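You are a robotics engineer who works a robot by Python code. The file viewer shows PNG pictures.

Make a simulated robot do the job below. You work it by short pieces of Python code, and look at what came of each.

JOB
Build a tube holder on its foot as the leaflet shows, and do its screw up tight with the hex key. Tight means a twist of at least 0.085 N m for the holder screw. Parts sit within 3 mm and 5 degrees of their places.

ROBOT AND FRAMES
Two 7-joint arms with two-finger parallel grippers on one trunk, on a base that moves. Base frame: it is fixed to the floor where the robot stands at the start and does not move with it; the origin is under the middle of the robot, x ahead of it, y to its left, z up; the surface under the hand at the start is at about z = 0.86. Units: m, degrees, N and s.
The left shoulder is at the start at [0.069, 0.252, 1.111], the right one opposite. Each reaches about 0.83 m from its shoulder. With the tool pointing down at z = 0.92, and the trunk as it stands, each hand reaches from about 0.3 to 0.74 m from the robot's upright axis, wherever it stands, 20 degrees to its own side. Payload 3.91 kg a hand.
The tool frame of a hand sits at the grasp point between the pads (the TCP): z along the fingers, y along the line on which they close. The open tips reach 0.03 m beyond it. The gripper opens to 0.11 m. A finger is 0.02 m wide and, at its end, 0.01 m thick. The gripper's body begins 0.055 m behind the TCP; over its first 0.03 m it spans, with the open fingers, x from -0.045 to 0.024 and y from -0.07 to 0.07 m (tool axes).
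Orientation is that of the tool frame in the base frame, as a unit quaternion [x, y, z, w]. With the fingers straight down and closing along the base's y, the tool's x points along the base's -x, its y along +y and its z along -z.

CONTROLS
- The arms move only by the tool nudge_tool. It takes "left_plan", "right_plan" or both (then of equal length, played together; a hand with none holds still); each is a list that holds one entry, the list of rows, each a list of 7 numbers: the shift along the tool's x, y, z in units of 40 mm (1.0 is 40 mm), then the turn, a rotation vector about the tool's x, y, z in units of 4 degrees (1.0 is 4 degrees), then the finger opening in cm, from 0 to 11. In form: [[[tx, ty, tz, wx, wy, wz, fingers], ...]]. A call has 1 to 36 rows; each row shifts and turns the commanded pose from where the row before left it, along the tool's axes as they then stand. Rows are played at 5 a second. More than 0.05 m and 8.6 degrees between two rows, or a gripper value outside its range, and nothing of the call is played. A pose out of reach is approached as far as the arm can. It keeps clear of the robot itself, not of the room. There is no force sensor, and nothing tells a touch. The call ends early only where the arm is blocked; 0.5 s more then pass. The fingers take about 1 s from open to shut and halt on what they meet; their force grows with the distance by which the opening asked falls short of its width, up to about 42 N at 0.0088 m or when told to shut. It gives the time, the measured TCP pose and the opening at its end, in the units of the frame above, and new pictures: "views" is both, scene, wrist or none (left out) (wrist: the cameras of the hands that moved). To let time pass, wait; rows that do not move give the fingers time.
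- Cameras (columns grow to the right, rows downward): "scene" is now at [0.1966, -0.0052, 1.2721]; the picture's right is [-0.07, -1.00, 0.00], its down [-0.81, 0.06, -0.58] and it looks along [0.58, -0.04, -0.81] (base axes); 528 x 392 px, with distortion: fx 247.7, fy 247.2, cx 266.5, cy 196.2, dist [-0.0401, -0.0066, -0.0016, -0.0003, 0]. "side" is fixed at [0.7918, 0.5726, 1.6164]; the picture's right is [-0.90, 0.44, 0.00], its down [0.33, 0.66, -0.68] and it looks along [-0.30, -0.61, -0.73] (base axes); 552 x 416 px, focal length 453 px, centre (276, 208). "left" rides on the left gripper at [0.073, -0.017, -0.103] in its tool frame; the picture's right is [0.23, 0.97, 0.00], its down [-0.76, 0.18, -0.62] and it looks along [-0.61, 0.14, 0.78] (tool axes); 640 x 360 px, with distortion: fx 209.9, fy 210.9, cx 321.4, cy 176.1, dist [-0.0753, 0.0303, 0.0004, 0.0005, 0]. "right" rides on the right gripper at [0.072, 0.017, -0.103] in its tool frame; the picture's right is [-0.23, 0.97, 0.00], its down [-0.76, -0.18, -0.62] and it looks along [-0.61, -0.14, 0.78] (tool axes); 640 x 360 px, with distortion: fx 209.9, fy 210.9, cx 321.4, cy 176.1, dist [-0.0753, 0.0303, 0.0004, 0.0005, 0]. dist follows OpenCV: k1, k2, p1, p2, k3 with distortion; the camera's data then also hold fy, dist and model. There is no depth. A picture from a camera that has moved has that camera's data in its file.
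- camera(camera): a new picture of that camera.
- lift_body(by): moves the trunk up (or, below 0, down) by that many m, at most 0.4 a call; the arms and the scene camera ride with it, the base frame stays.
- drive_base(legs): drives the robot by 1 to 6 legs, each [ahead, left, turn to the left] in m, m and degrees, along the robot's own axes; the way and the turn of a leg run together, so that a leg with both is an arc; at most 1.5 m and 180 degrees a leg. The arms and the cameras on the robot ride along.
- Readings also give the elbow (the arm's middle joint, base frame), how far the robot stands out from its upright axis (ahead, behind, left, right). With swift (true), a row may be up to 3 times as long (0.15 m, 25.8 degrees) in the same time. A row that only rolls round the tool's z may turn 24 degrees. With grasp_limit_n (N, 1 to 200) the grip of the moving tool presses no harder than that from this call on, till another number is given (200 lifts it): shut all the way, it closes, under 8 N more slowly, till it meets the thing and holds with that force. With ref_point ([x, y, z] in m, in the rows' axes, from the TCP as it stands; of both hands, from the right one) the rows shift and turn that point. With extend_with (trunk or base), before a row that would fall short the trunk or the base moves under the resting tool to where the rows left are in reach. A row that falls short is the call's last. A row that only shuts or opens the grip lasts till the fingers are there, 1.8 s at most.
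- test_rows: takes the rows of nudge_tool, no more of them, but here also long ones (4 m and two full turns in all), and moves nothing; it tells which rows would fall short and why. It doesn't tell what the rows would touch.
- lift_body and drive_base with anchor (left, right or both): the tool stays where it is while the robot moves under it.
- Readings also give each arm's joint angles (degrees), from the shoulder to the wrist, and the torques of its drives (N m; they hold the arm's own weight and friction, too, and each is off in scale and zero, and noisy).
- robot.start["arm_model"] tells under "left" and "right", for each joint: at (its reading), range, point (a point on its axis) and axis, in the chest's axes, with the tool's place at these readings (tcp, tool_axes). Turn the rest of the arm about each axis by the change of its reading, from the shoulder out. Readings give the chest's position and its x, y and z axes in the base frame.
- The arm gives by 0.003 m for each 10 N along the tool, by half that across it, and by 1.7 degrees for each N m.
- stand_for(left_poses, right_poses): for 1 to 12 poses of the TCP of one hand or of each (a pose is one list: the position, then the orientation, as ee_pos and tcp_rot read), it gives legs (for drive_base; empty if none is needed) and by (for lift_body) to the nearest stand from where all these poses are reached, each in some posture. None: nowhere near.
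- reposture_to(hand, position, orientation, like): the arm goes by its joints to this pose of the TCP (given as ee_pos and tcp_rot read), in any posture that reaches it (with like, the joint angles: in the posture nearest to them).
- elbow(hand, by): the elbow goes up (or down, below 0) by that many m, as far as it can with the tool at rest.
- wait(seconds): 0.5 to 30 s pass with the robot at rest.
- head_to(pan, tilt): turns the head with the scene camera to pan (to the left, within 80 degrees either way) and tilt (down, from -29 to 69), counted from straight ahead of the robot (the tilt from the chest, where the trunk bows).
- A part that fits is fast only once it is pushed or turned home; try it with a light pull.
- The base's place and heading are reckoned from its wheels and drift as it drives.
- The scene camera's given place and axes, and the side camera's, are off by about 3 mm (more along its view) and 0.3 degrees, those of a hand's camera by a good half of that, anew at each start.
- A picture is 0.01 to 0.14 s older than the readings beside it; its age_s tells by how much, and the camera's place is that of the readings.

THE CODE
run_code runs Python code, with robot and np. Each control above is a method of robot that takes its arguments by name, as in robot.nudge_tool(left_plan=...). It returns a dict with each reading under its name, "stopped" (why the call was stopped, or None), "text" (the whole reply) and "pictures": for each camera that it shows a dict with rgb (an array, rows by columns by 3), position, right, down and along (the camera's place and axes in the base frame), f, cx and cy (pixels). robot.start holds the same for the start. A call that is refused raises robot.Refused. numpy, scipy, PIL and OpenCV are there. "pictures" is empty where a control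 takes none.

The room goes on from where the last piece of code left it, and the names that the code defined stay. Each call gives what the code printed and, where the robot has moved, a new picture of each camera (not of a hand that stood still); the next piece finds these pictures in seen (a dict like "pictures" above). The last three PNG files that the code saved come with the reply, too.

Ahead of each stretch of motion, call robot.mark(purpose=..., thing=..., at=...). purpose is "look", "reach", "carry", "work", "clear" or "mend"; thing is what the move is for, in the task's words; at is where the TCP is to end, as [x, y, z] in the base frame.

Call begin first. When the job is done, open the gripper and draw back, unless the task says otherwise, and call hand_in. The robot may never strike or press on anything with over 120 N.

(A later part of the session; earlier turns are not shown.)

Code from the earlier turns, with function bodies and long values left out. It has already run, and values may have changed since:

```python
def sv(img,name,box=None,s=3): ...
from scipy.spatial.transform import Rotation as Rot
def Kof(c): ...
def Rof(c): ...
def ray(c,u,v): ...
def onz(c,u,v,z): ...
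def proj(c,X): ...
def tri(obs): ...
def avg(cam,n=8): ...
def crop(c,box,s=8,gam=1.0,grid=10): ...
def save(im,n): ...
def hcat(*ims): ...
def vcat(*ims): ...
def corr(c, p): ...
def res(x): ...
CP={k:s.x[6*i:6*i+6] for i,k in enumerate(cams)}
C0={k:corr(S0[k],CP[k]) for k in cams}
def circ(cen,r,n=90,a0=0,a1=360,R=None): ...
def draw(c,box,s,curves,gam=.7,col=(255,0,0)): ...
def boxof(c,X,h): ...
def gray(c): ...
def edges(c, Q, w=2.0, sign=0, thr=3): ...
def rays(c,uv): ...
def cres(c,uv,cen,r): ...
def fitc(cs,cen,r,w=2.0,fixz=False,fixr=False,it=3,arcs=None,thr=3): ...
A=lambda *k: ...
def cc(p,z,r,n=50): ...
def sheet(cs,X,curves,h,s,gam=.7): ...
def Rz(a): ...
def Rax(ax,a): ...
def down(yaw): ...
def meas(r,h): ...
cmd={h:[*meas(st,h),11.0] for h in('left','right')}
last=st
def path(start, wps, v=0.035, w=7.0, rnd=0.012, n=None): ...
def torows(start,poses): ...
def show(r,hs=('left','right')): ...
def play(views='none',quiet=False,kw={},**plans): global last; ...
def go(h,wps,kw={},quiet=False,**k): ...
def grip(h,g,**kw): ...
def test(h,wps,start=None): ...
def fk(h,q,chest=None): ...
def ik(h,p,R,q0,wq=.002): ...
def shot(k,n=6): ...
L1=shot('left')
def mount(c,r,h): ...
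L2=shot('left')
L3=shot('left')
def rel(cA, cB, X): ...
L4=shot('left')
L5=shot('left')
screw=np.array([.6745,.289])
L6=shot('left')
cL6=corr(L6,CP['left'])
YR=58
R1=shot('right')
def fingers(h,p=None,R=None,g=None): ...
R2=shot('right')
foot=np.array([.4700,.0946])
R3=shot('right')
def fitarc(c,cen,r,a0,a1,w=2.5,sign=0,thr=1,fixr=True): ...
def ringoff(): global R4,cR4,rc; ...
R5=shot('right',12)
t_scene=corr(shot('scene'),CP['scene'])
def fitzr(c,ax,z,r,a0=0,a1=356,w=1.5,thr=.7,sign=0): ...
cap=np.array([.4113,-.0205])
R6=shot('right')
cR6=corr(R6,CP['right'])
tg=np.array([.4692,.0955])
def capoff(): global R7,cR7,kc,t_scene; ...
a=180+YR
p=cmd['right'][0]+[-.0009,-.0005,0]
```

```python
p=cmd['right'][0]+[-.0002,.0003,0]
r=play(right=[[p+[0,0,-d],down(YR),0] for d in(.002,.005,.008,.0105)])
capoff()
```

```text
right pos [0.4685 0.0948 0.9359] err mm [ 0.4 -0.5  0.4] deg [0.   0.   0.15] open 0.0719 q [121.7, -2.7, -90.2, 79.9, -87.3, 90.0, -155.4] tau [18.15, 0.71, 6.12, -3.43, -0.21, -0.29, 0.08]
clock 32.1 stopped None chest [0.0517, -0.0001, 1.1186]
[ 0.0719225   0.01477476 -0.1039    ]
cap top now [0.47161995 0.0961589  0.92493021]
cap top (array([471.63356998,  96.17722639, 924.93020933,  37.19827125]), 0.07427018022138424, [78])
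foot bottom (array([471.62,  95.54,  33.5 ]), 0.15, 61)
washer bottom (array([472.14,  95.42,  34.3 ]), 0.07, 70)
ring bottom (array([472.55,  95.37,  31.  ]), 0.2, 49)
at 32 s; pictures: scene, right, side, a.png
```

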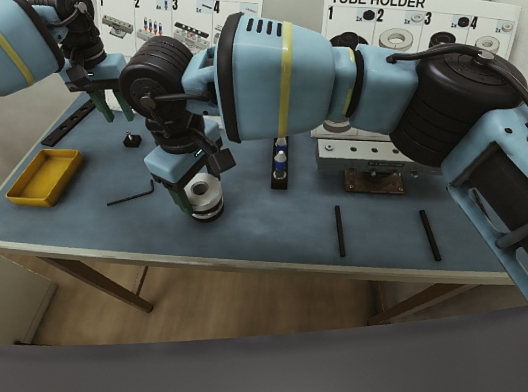

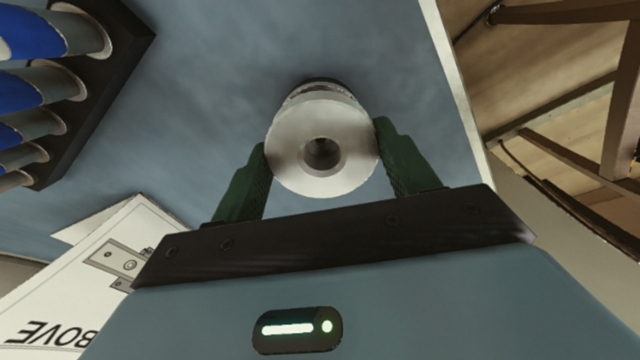

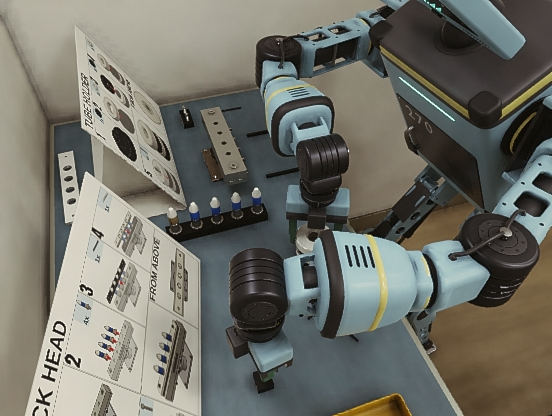

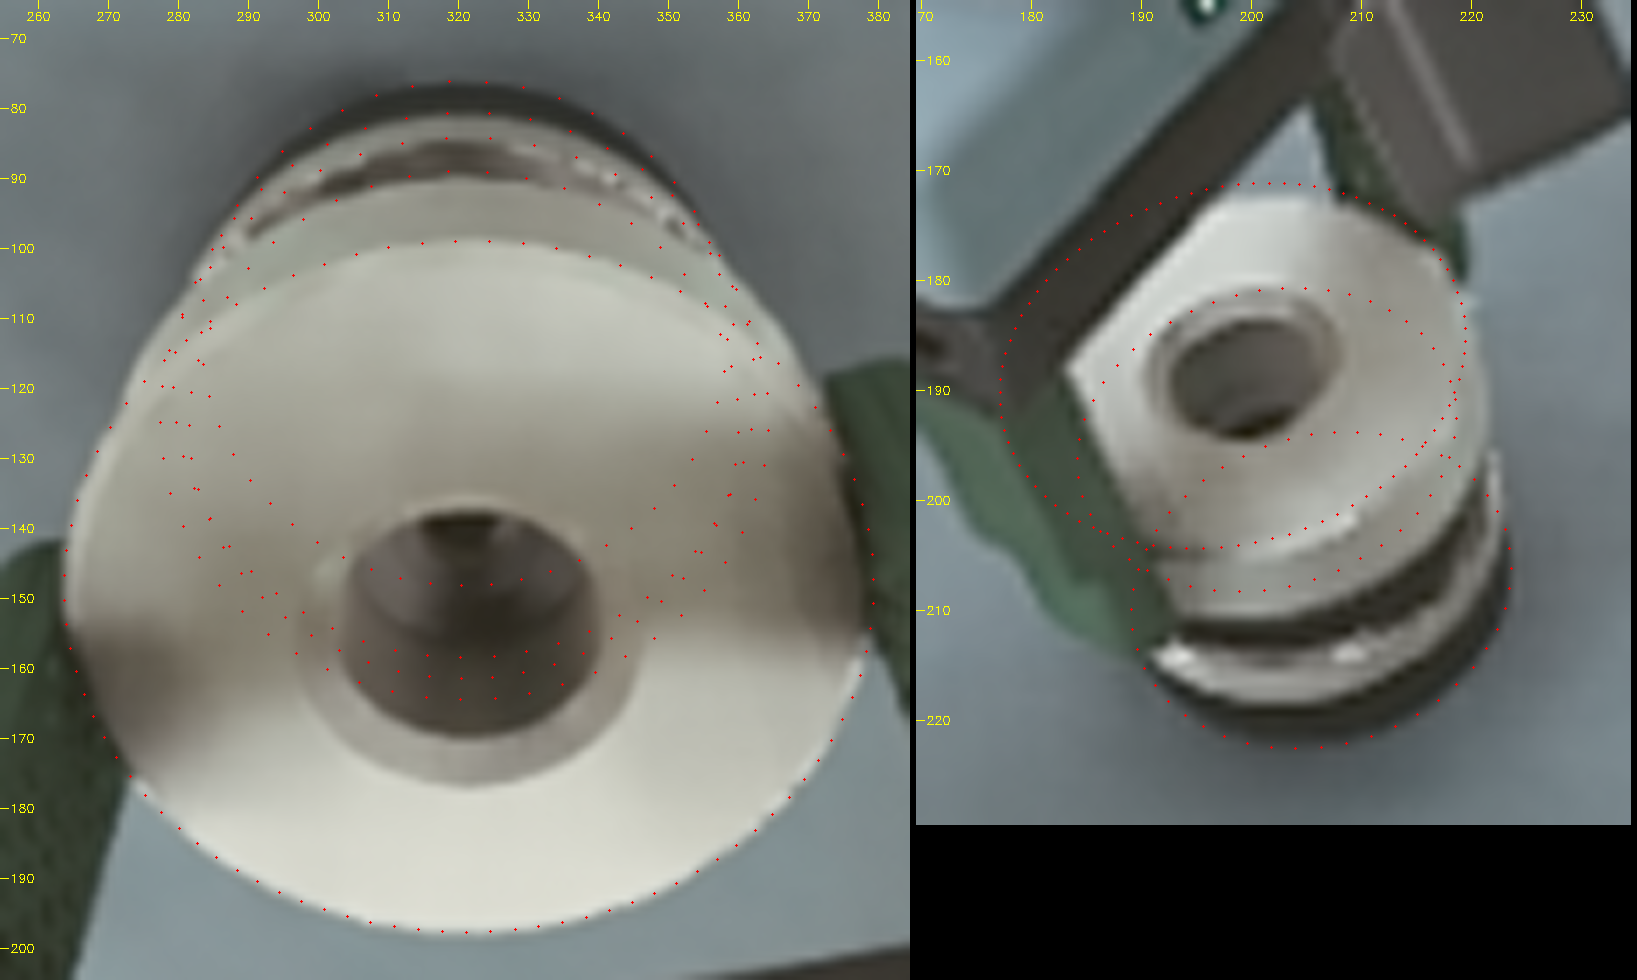

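```python
robot.mark(purpose='clear',thing='white holder cap',at=[.44,-.09,1.09])
r=grip('right',9.2)
p=cmd['right'][0]
r=go('right',[(p+[0,0,.05],down(YR),9.2),([.44,-.09,1.09],down(YR),6.)],v=.04)
R8=shot('right'); cR8=corr(R8,CP['right'])
t_scene=corr(shot('scene'),CP['scene'])
stack=lambda f:[cc(f,.924,.037),cc(f,.906,.037),cc(f,.8865,.0313),cc(f,.8865,.0345),cc(f,.877,.0345),cc(f,.860,.034),cc(f,.921,.0125)]
print(fitc([t_scene,cR8],np.r_[foot,.924],.037,w=2.5))
save(sheet([t_scene,cR8],[*foot,.895],stack(foot),32,11,.7),'a.png')
print('screw',tri([(cL6,322.5,121.7),(C0['scene'],127.7,132.1),(C0['side'],262.5,373.0),(C0['left'],306.8,204.5),(C0['right'],505.6,141.5)]))
print(fitc([cL6],np.r_[screw,.8935],.005,fixz=True,w=2))
```

```text
right pos [0.4688 0.0957 0.9348] err mm [ 0.7  0.4 -0.7] deg [0.   0.   0.15] open 0.092 q [121.7, -2.7, -90.3, 80.0, -87.4, 89.9, -155.4] tau [19.73, 2.3, 6.85, -3.13, -0.05, -0.03, 0.06]
clock 32.7 stopped None chest [0.0517, -0.0001, 1.1185]
right pos [ 0.4408 -0.0913  1.0911] err mm [ 0.8 -1.3  1.1] deg [-0.06  0.1   0.15] open 0.0599 q [135.1, 27.1, -78.4, 104.1, -71.2, 104.2, -157.3] tau [19.25, 0.2, 6.31, -4.92, -0.14, 0.0, 0.0]
clock 35.2 stopped None chest [0.0517, -0.0006, 1.1171]
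(array([469.58855896,  94.87767711, 923.7241024 ,  36.74237382]), 0.25354405505385524, [90, 18])
screw (array([0.6740769 , 0.28878549, 0.89301632]), [1.0, 0.3, 0.3, 0.5, 0.4])
(array([673.34618495, 289.53122874, 893.50000081,   4.91986608]), 0.07173228916267702, [90])
at 35 s; pictures: scene, right, side, a.png
```

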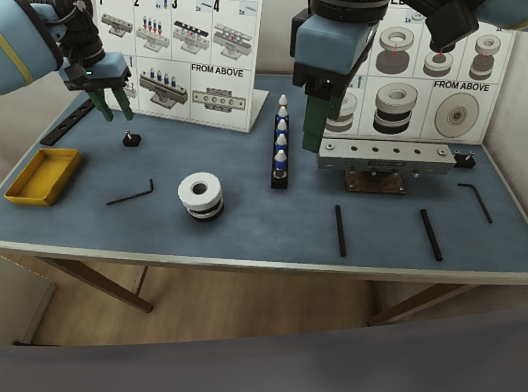

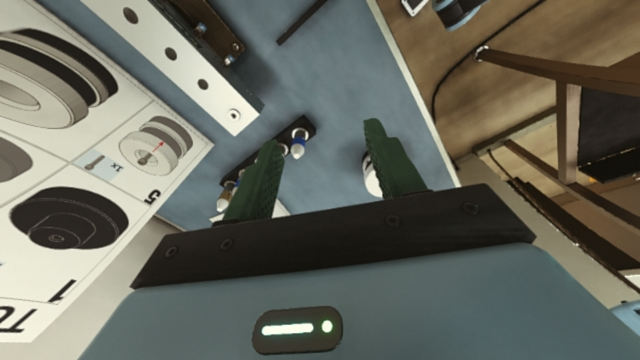

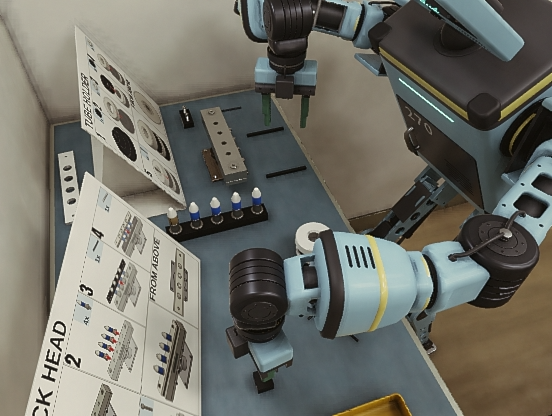

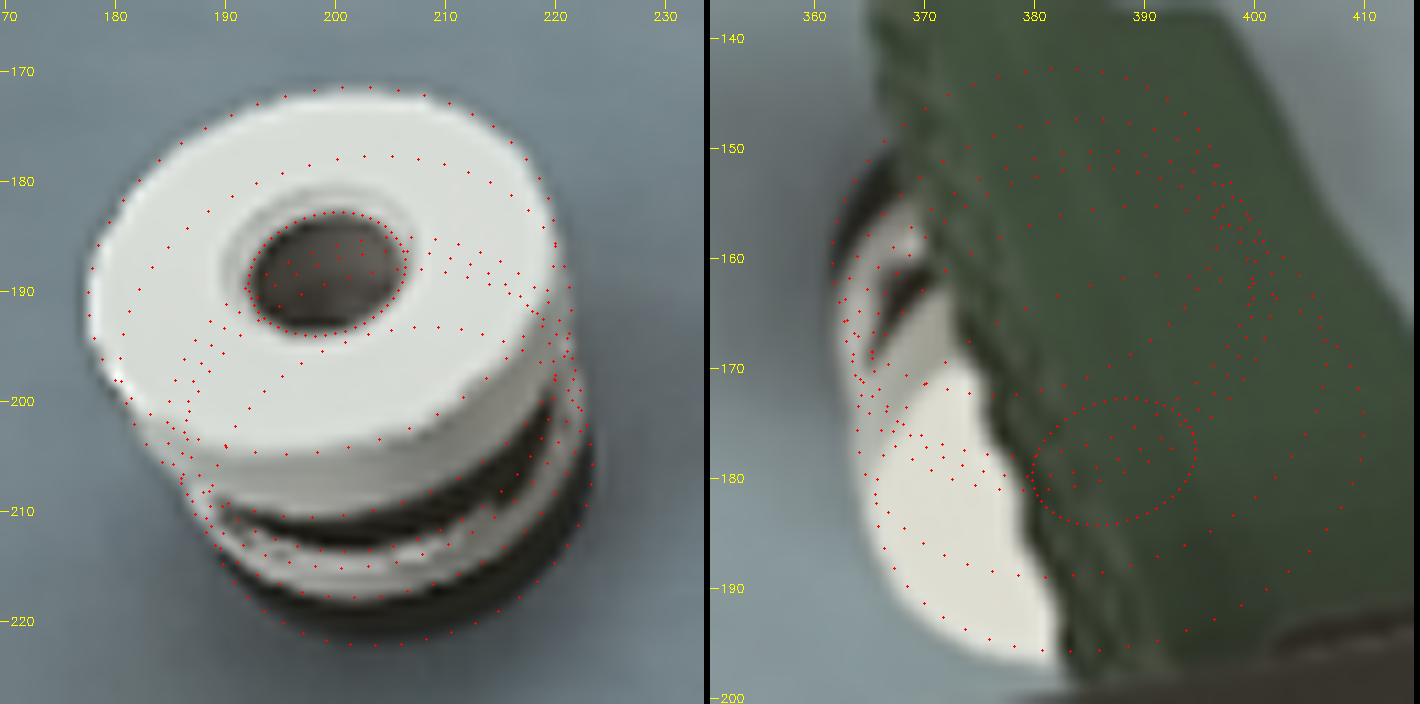

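```python
screw=np.array([.6738,.2892])
robot.mark(purpose='reach',thing='holder screw',at=[*screw,.9175])
r=go('left',[([*screw,.9175],down(0),2.4)],v=.018)
L7=shot('left'); cL7=corr(L7,CP['left']); print(mount(L7,last,'left')[0])
x,_,_=fitc([cL7],np.r_[screw,.8933],.005,fixz=True,w=3); print(x)
print(fitc([cL7,cL6,C0['side']],np.r_[screw,.8933],.005,w=2))
# nominal mounts, and the hand's pose as the camera data give it
MT={'left':(np.array([.073,-.0166,-.103]),mount(L1,L1['r'],'left')[1]),'right':(np.array([.0724,.016,-.1026]),mount(R3,R3['r'],'right')[1])}
for h,Ls in(('left',[L1,L2,L3,L4,L5,L6,L7]),('right',[R1,R2,R3,R4,R5,R6,R7,R8])):
    ms=[mount(c,c['r'],h) for c in Ls]; MT[h]=(np.mean([m[0] for m in ms],0),Rot.from_matrix([m[1] for m in ms]).mean().as_matrix()); print(h,MT[h][0],np.std([m[0] for m in ms],0))
def toolcam(c,h,cp=None):
    # the same picture with the camera placed in the tool frame
    d=dict(c); d['position']=MT[h][0]; d['right'],d['down'],d['along']=MT[h][1]; return corr(d,CP[h] if cp is None else cp)
T=toolcam(L7,'left')
save(draw(T,(280,105,365,190),12,fingers('left',np.zeros(3),np.eye(3),last['left_gripper_width']*100)+[circ([0,0,.0245],.005,30)],.8),'a.png')
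```

```text
left pos [0.6735 0.2894 0.918 ] err mm [-0.3  0.2  0.5] deg [-0.11  0.11 -0.11] open 0.0237 q [119.8, 27.5, -90.9, 50.2, -89.2, 89.8, -157.4] tau [23.56, 0.1, 6.24, -0.98, 0.0, -0.07, -0.01]
clock 36.7 stopped None chest [0.0517, -0.0006, 1.1171]
[ 0.07317387 -0.0163524  -0.10302147]
[672.95334559 291.61160271 893.30000159   3.87643899]
(array([673.65658166, 289.4557194 , 892.96682281,   4.95872254]), 0.2810952423660351, [52, 90, 88])
left [ 0.07317292 -0.0166404  -0.10283453] [0.00079242 0.00075316 0.00055352]
right [ 0.07233988  0.01548863 -0.10240818] [0.00088443 0.00053327 0.00088446]
at 37 s; pictures: scene, left, side, a.png
```

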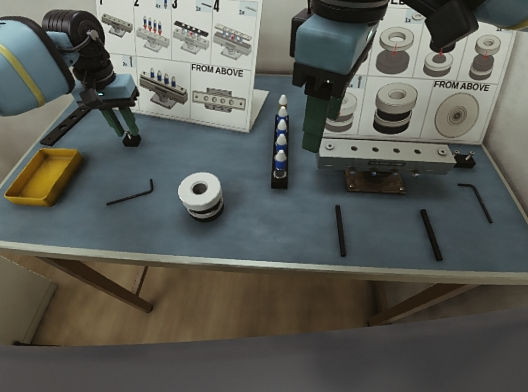

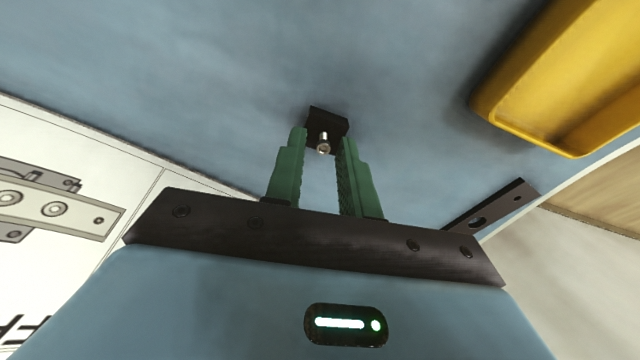

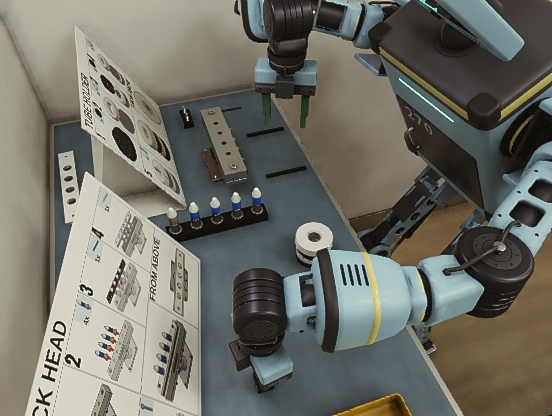

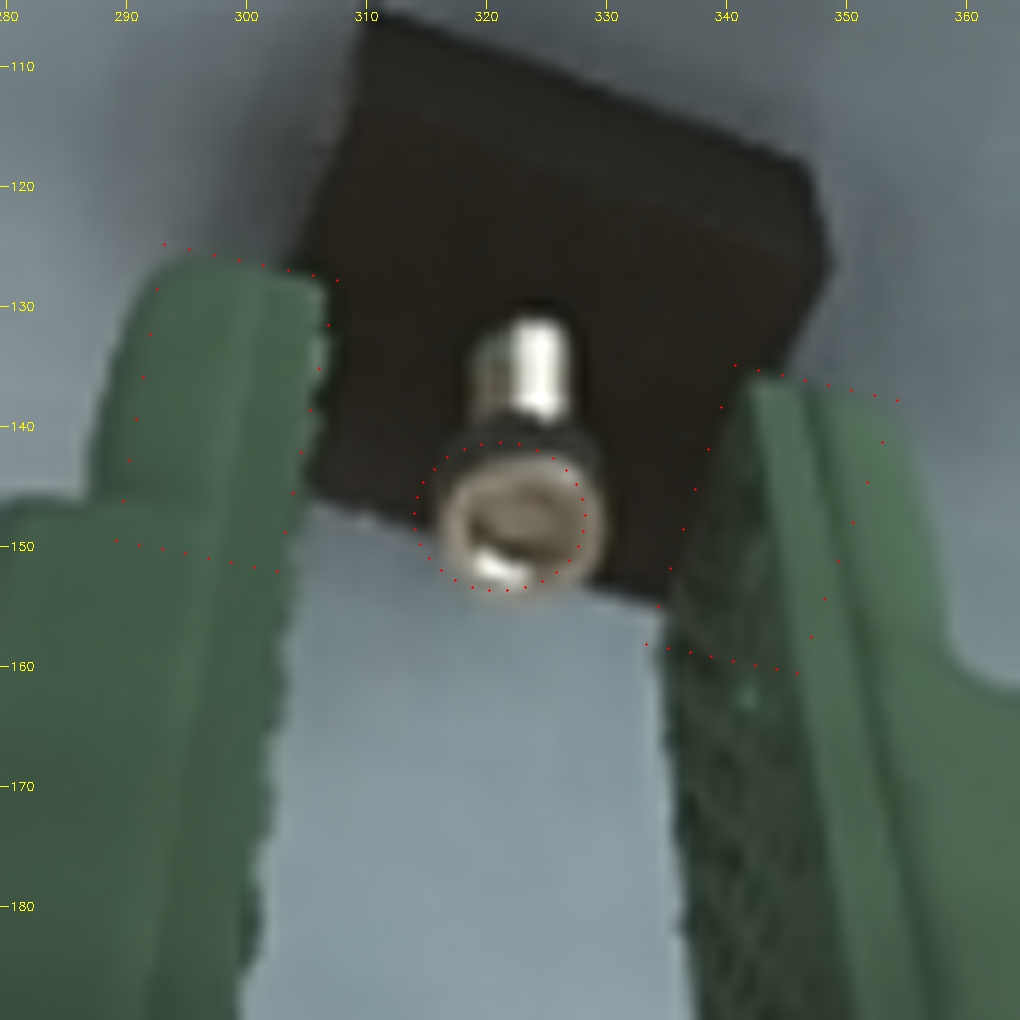

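```python
p=cmd['left'][0]+[0,.001,-.0006]
r=play(left=[[p,down(0),2.0],[p,down(0),1.6]],quiet=True)
r=grip('left',0,grasp_limit_n=20)
L8=shot('left'); T8=toolcam(L8,'left')
robot.mark(purpose='carry',thing='holder screw into the cap',at=[*foot,.956])
r=play(left=[[p+[0,0,d],down(0),0] for d in(.003,.009,.018,.03,.042,.05)])
L9=shot('left'); T9=toolcam(L9,'left')
t_scene=corr(shot('scene'),CP['scene']); t_side=corr(shot('side'),CP['side'])
sc=[circ([0,0,.024],.005,20),circ([0,0,.03],.005,20),circ([0,0,.05],.003,12),circ([0,0,.055],.003,12)]
save(hcat(draw(T8,(295,105,350,165),12,sc,.8),draw(T9,(295,105,350,165),12,sc,.8)),'a.png')
pm,Rm=meas(last,'left')
save(sheet([t_scene,t_side],pm+[0,0,-.05],[q@Rm.T+pm for q in sc],25,12,.8),'b.png')
```

```text
left pos [0.6736 0.2895 0.9175] err mm [-0.2 -0.7  0.6] deg [-0.11  0.   -0.11] open 0.0089 q [119.7, 27.6, -90.9, 50.1, -89.2, 89.8, -157.6] tau [23.32, -0.64, 6.07, -1.14, -0.03, 0.01, -0.07]
clock 37.9 stopped None chest [0.0517, -0.0006, 1.1171]
left pos [0.6741 0.2889 0.9688] err mm [ 0.3 -1.3  1.9] deg [-0.11  0.   -0.11] open 0.0088 q [124.1, 27.1, -89.8, 49.0, -88.3, 94.7, -158.1] tau [23.89, -0.52, 6.53, -0.71, 0.04, -0.01, -0.02]
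clock 39.5 stopped None chest [0.0517, -0.0006, 1.1171]
at 40 s; pictures: scene, left, side, a.png, b.png
```

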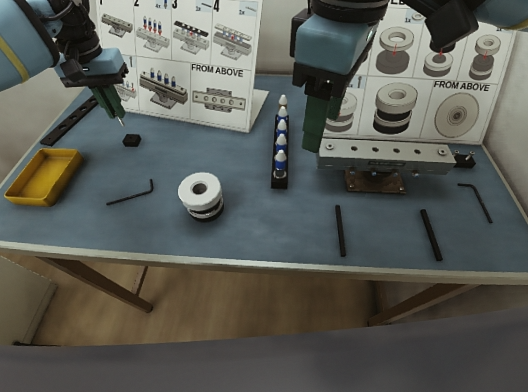

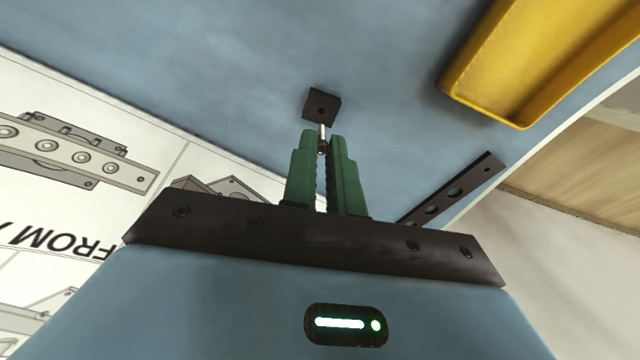

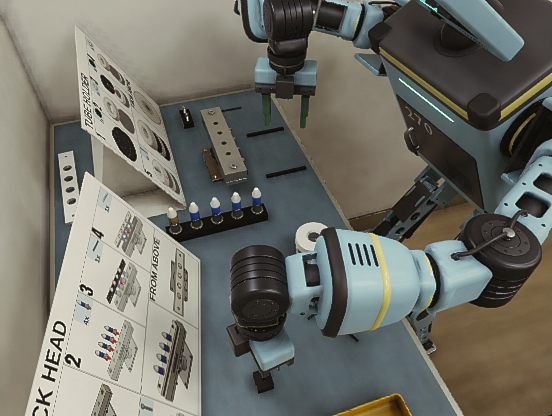

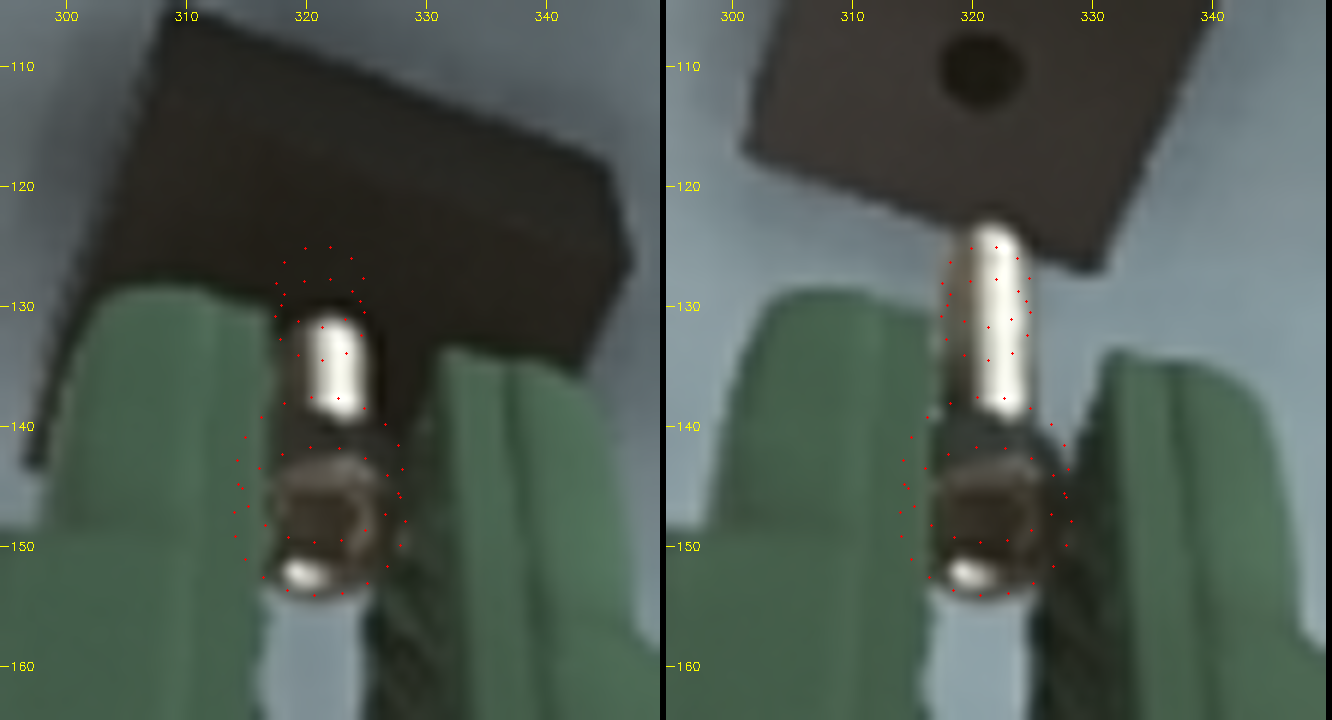

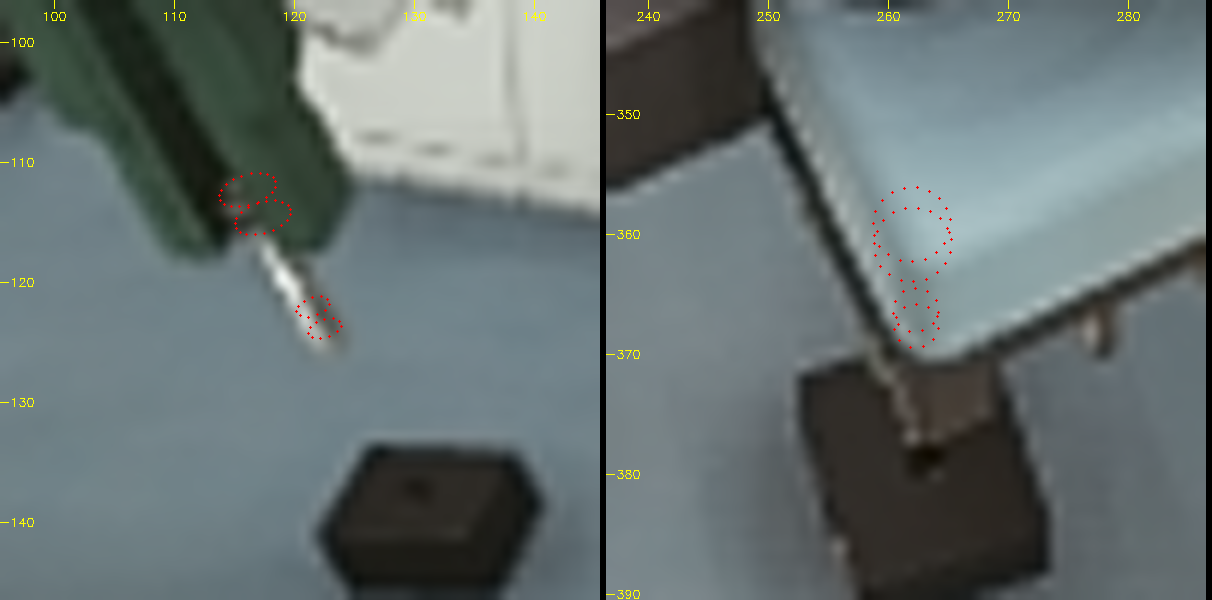

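```python
tg=np.array([.4700,.0948])
p=cmd['left'][0]
r=go('left',[([p[0]-.03,p[1]-.03,1.0],down(0),0),([tg[0]+.015,tg[1]+.015,1.002],down(0),0),([*tg,.987],down(0),0)],v=.035)
def tool2w(c,h,X):
    T=toolcam(c,h); return rel(T,corr(c,CP[h]),X)
def scoff():
    global La,cLa,capc,tip
    La=shot('left'); cLa=corr(La,CP['left']); print(mount(La,last,'left')[0])
    x,e,n=fitc([cLa],np.r_[tg,.924],.037,fixz=True,w=3); print('cap',x,e,n)
    x2,e,n=fitc([cLa],np.r_[x[:2]/1000,.924],.03715,fixr=True,w=2); print('cap by size',x2,e,n)
    capc=x2[:3]/1000; tip=tool2w(La,'left',[0,0,.0585]); print('tip',tip*1000,'offset',(capc-tip)*1000)
    h=capc[:2]; dz=capc[2]
    save(draw(cLa,(270,80,375,175),10,[cc(h,dz,.037),cc(h,dz-.003,.0125),cc(h,dz-.019,.0125),cc(h,dz-.024,.0055,20),cc(h,dz-.028,.0033,14),circ(tip,.003,14)],.9),'a.png')
scoff()
```

```text
left pos [0.469  0.0943 0.9882] err mm [-1.  -0.5  1.2] deg [-0.11  0.   -0.11] open 0.0088 q [124.7, 28.7, -86.0, 105.4, -83.2, 95.2, -102.9] tau [19.35, -1.27, 8.38, -1.58, 0.14, 0.03, 0.01]
clock 42.1 stopped None chest [0.0511, -0.0001, 1.1226]
[ 0.07286565 -0.01735133 -0.10276565]
cap [468.93480487  95.47167903 924.00000056  37.01414361] 0.07594215364728832 [70]
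cap by size [469.21000258  95.54399029 923.37941313  37.1499977 ] 0.07295902004639948 [70]
tip [469.41797716  93.79572004 929.71647465] offset [-0.20797459  1.74827025 -6.33706151]
at 42 s; pictures: scene, left, side, a.png
```

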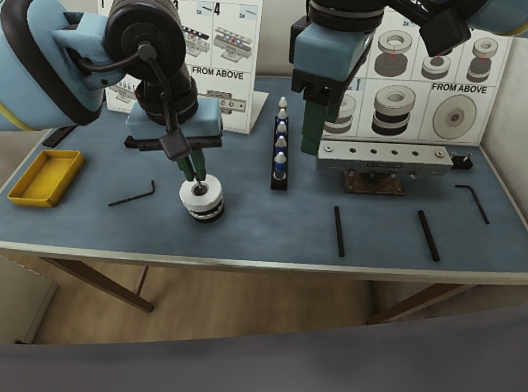

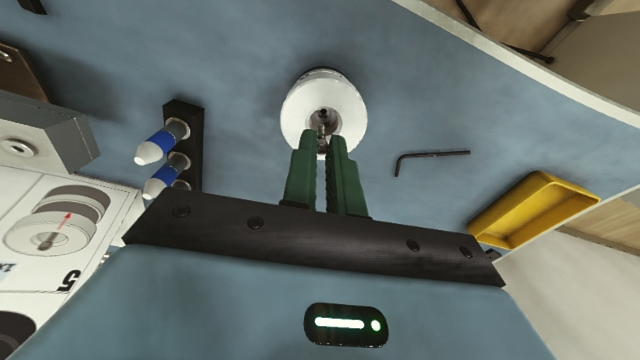

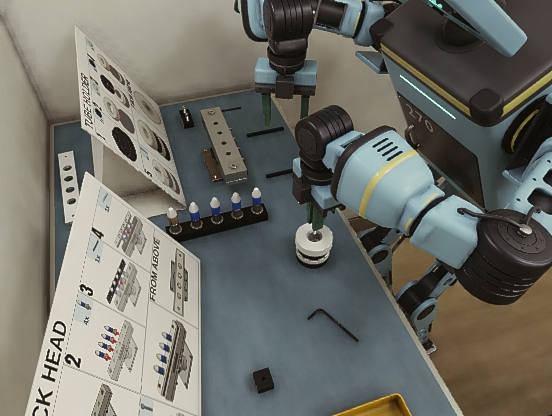

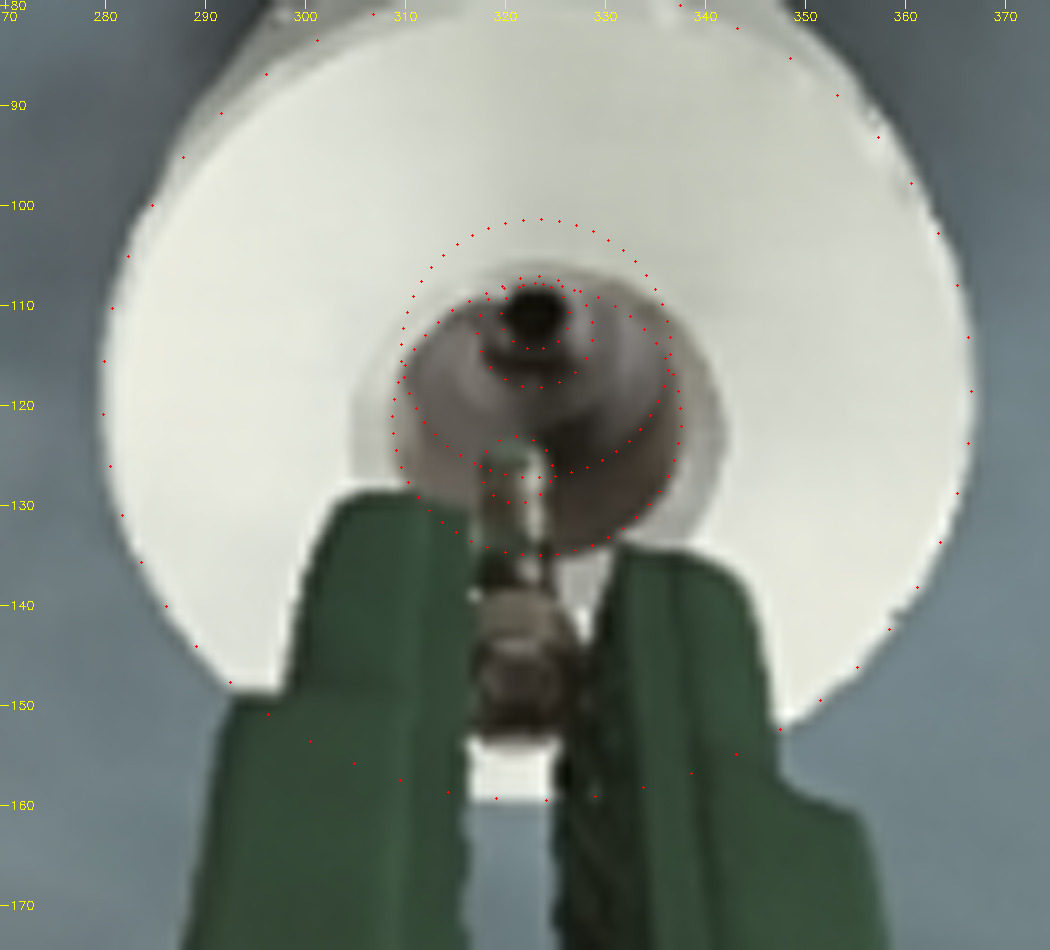

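```python
t_scene=corr(shot('scene',10),CP['scene']); t_side=corr(shot('side',10),CP['side'])
outs=[]
for c in(t_scene,t_side):
    x,e,n=fitc([c],np.r_[tg,.9235],.037,fixz=True,w=2); d=x[:3]/1000-capc; print(x,d*1000)
    outs.append(draw(c,boxof(c,tip+[0,0,.008],16),22,[circ(tip+d,.003,14),circ(tip+d+[0,0,.0285],.003,14),circ(tip+d+[0,0,.0345],.005,14),circ(capc+d,.0155,30)],1.))
save(hcat(*outs),'a.png')
```

```text
[469.79557596  94.62682645 923.50000107  36.75468835] [ 0.58557338 -0.91716384  0.12058794]
[469.84681715  95.27424381 923.50000045  37.15397642] [ 0.63681458 -0.26974648  0.12058732]
at 42 s; pictures: a.png
```

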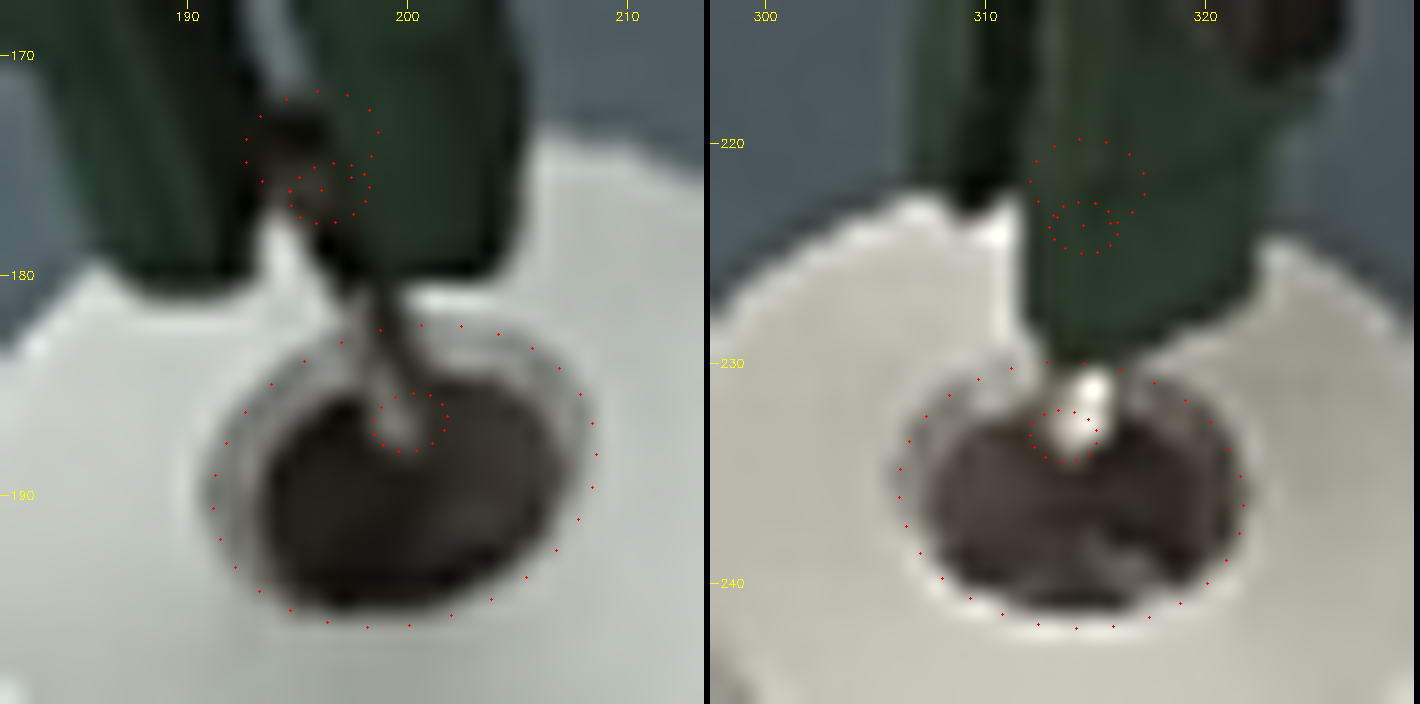

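```python
p=cmd['left'][0]+[0,.0017,-.024]
r=go('left',[(p,down(0),0)],v=.01)
scoff()
```

```text
left pos [0.4707 0.0965 0.965 ] err mm [0.7 0.  2. ] deg [-0.11  0.   -0.11] open 0.0088 q [122.4, 29.0, -87.3, 106.0, -85.6, 93.4, -102.9] tau [18.48, -1.19, 8.26, -1.82, -0.06, -0.07, -0.13]
clock 43.3 stopped None chest [0.0511, -0.0001, 1.1226]
[ 0.07256385 -0.01824793 -0.10136385]
cap [469.67739604  95.40367495 924.00000059  36.68495808] 0.06935296230717314 [68]
cap by size [470.59984236  95.62521248 922.18971096  37.14999793] 0.06521595072985636 [67]
tip [471.44294659  94.97374214 905.11539795] offset [-0.84310423  0.65147034 17.07431301]
at 43 s; pictures: scene, left, side, a.png
```

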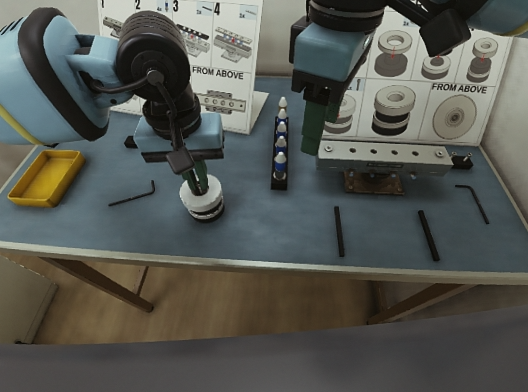

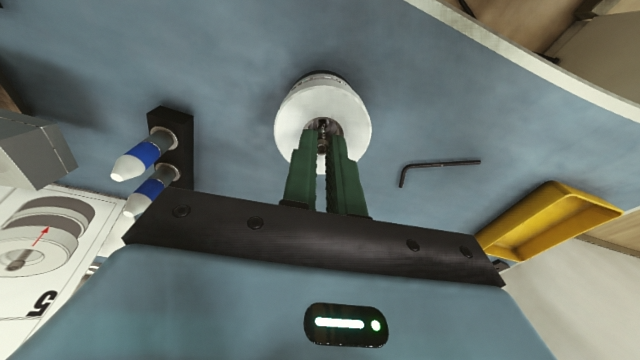

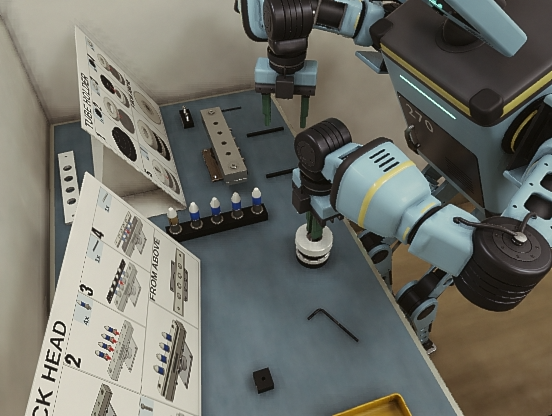

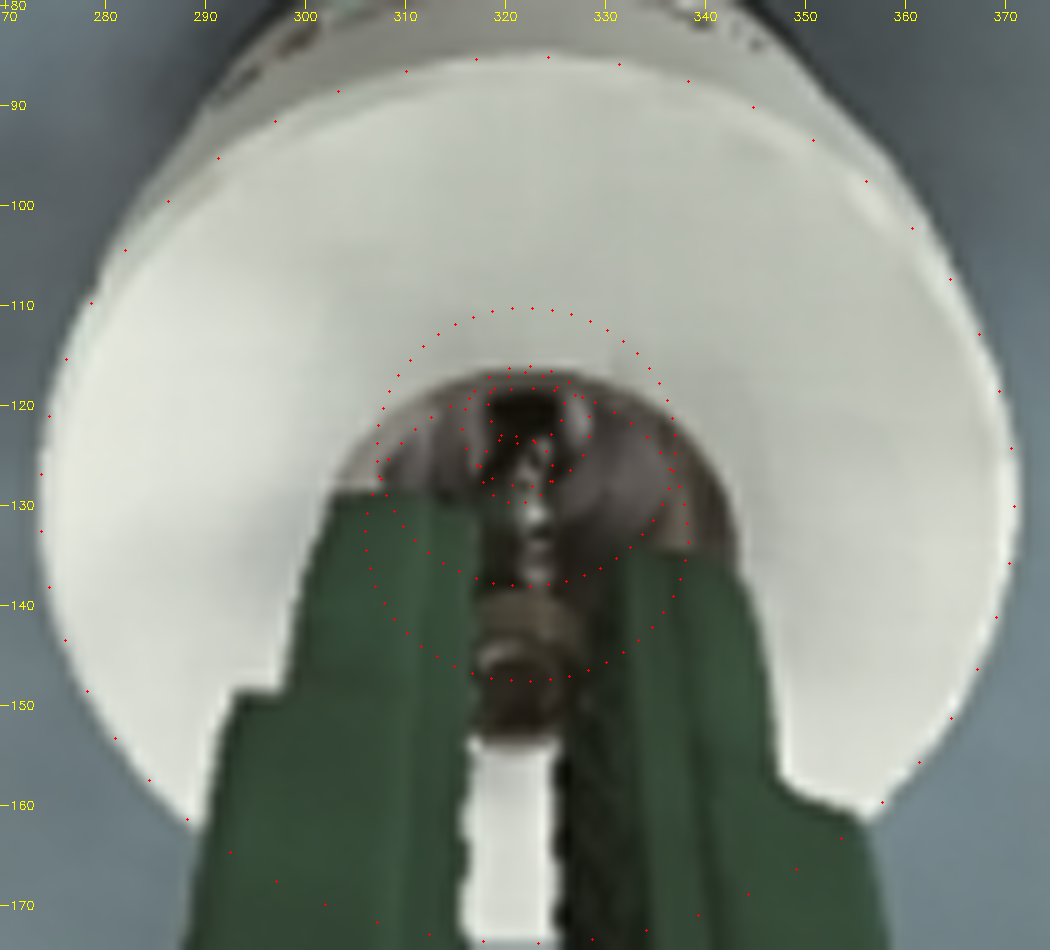

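```python
p=cmd['left'][0]+[-.0008,.0006,0]
r=play(left=[[p+[0,0,-d],down(0),0] for d in(.001,.004,.007,.009,.0102)])
scoff()
```

```text
left pos [0.4698 0.096  0.9553] err mm [ 0.6 -1.1  2.5] deg [-0.11  0.   -0.11] open 0.0088 q [121.6, 29.4, -87.8, 106.7, -86.6, 92.8, -102.7] tau [17.09, -0.95, 6.92, -1.01, 0.05, -0.13, -0.11]
clock 44.6 stopped None chest [0.0508, -0.0001, 1.1227]
[ 0.07346845 -0.01595354 -0.10326845]
cap [470.15438845  95.97600064 924.00000053  36.94914891] 0.06488448564712437 [66]
cap by size [470.56046125  96.06267633 923.29869777  37.14999822] 0.0624136219719712 [67]
tip [469.54298597  96.77800874 897.27041207] offset [ 1.01747528 -0.71533241 26.0282857 ]
at 45 s; pictures: scene, left, side, a.png
```

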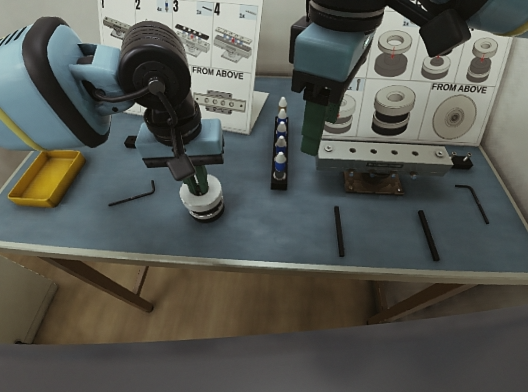

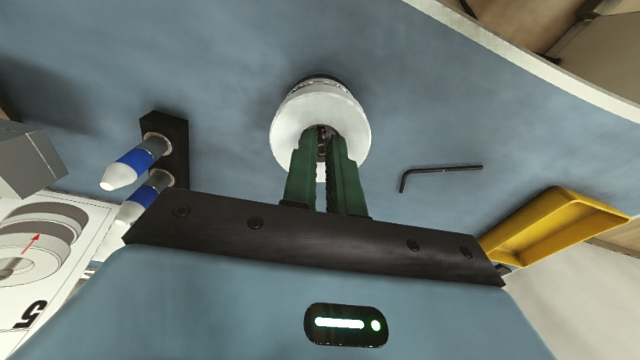

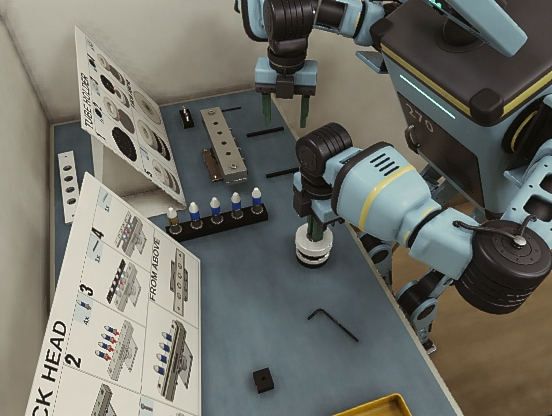

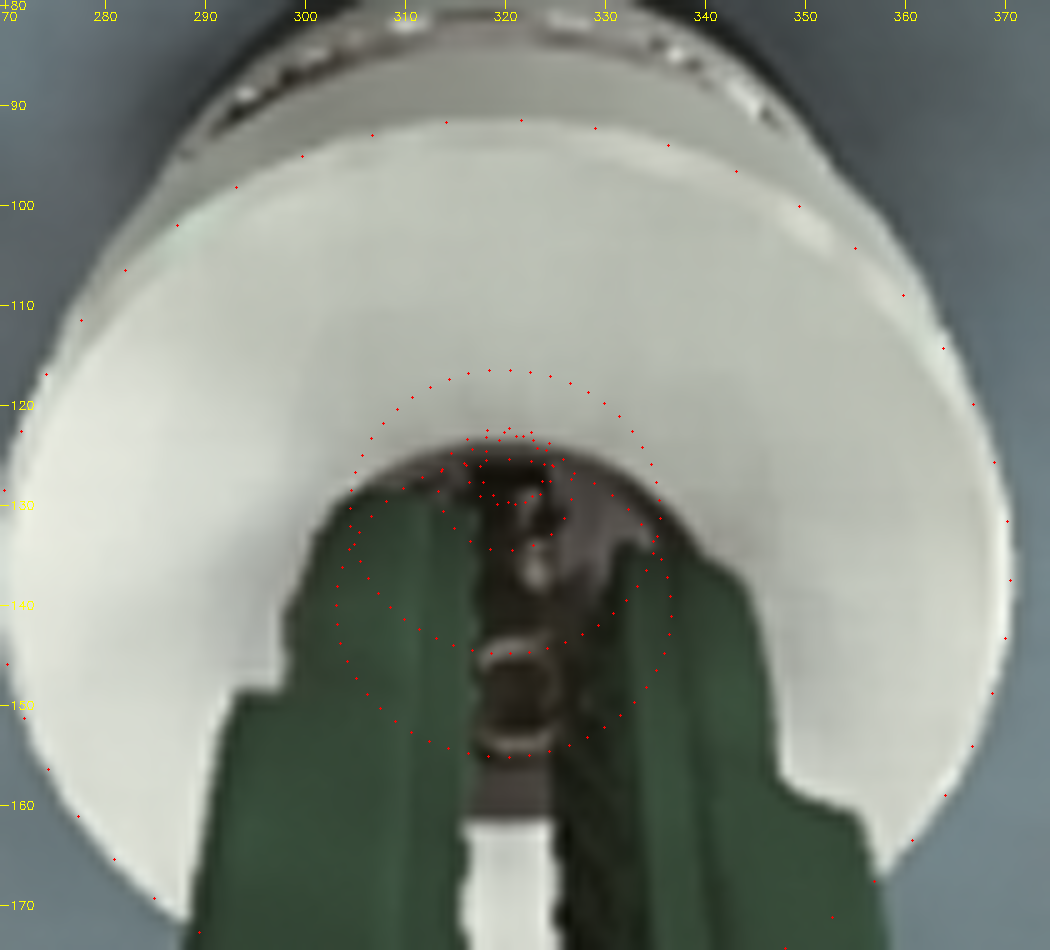

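```python
Lprev=La
p=cmd['left'][0]+[.0007,-.0005,0]
r=play(left=[[p,down(0),0],[p,down(0),0]])
scoff()
save(hcat(*[crop(c,(305,115,340,165),14,.6) for c in(L9,Lprev,La)]),'b.png')
```

```text
left pos [0.4698 0.096  0.9553] err mm [-0.1 -0.6  2.5] deg [-0.11  0.   -0.11] open 0.0088 q [121.6, 29.4, -87.8, 106.7, -86.6, 92.8, -102.7] tau [17.31, -0.6, 7.01, -1.54, 0.09, -0.11, -0.04]
clock 45.1 stopped None chest [0.0508, -0.0001, 1.1227]
[ 0.07346825 -0.01605354 -0.10326825]
cap [470.15813363  95.86852837 924.0000005   36.94260961] 0.06457309027706887 [64]
cap by size [470.57134307  95.96057965 923.28151299  37.14999803] 0.06975764691328698 [66]
tip [469.54786599  96.67865599 897.27269338] offset [ 1.02347707 -0.71807635 26.0088196 ]
at 45 s; pictures: scene, side, a.png, b.png
```

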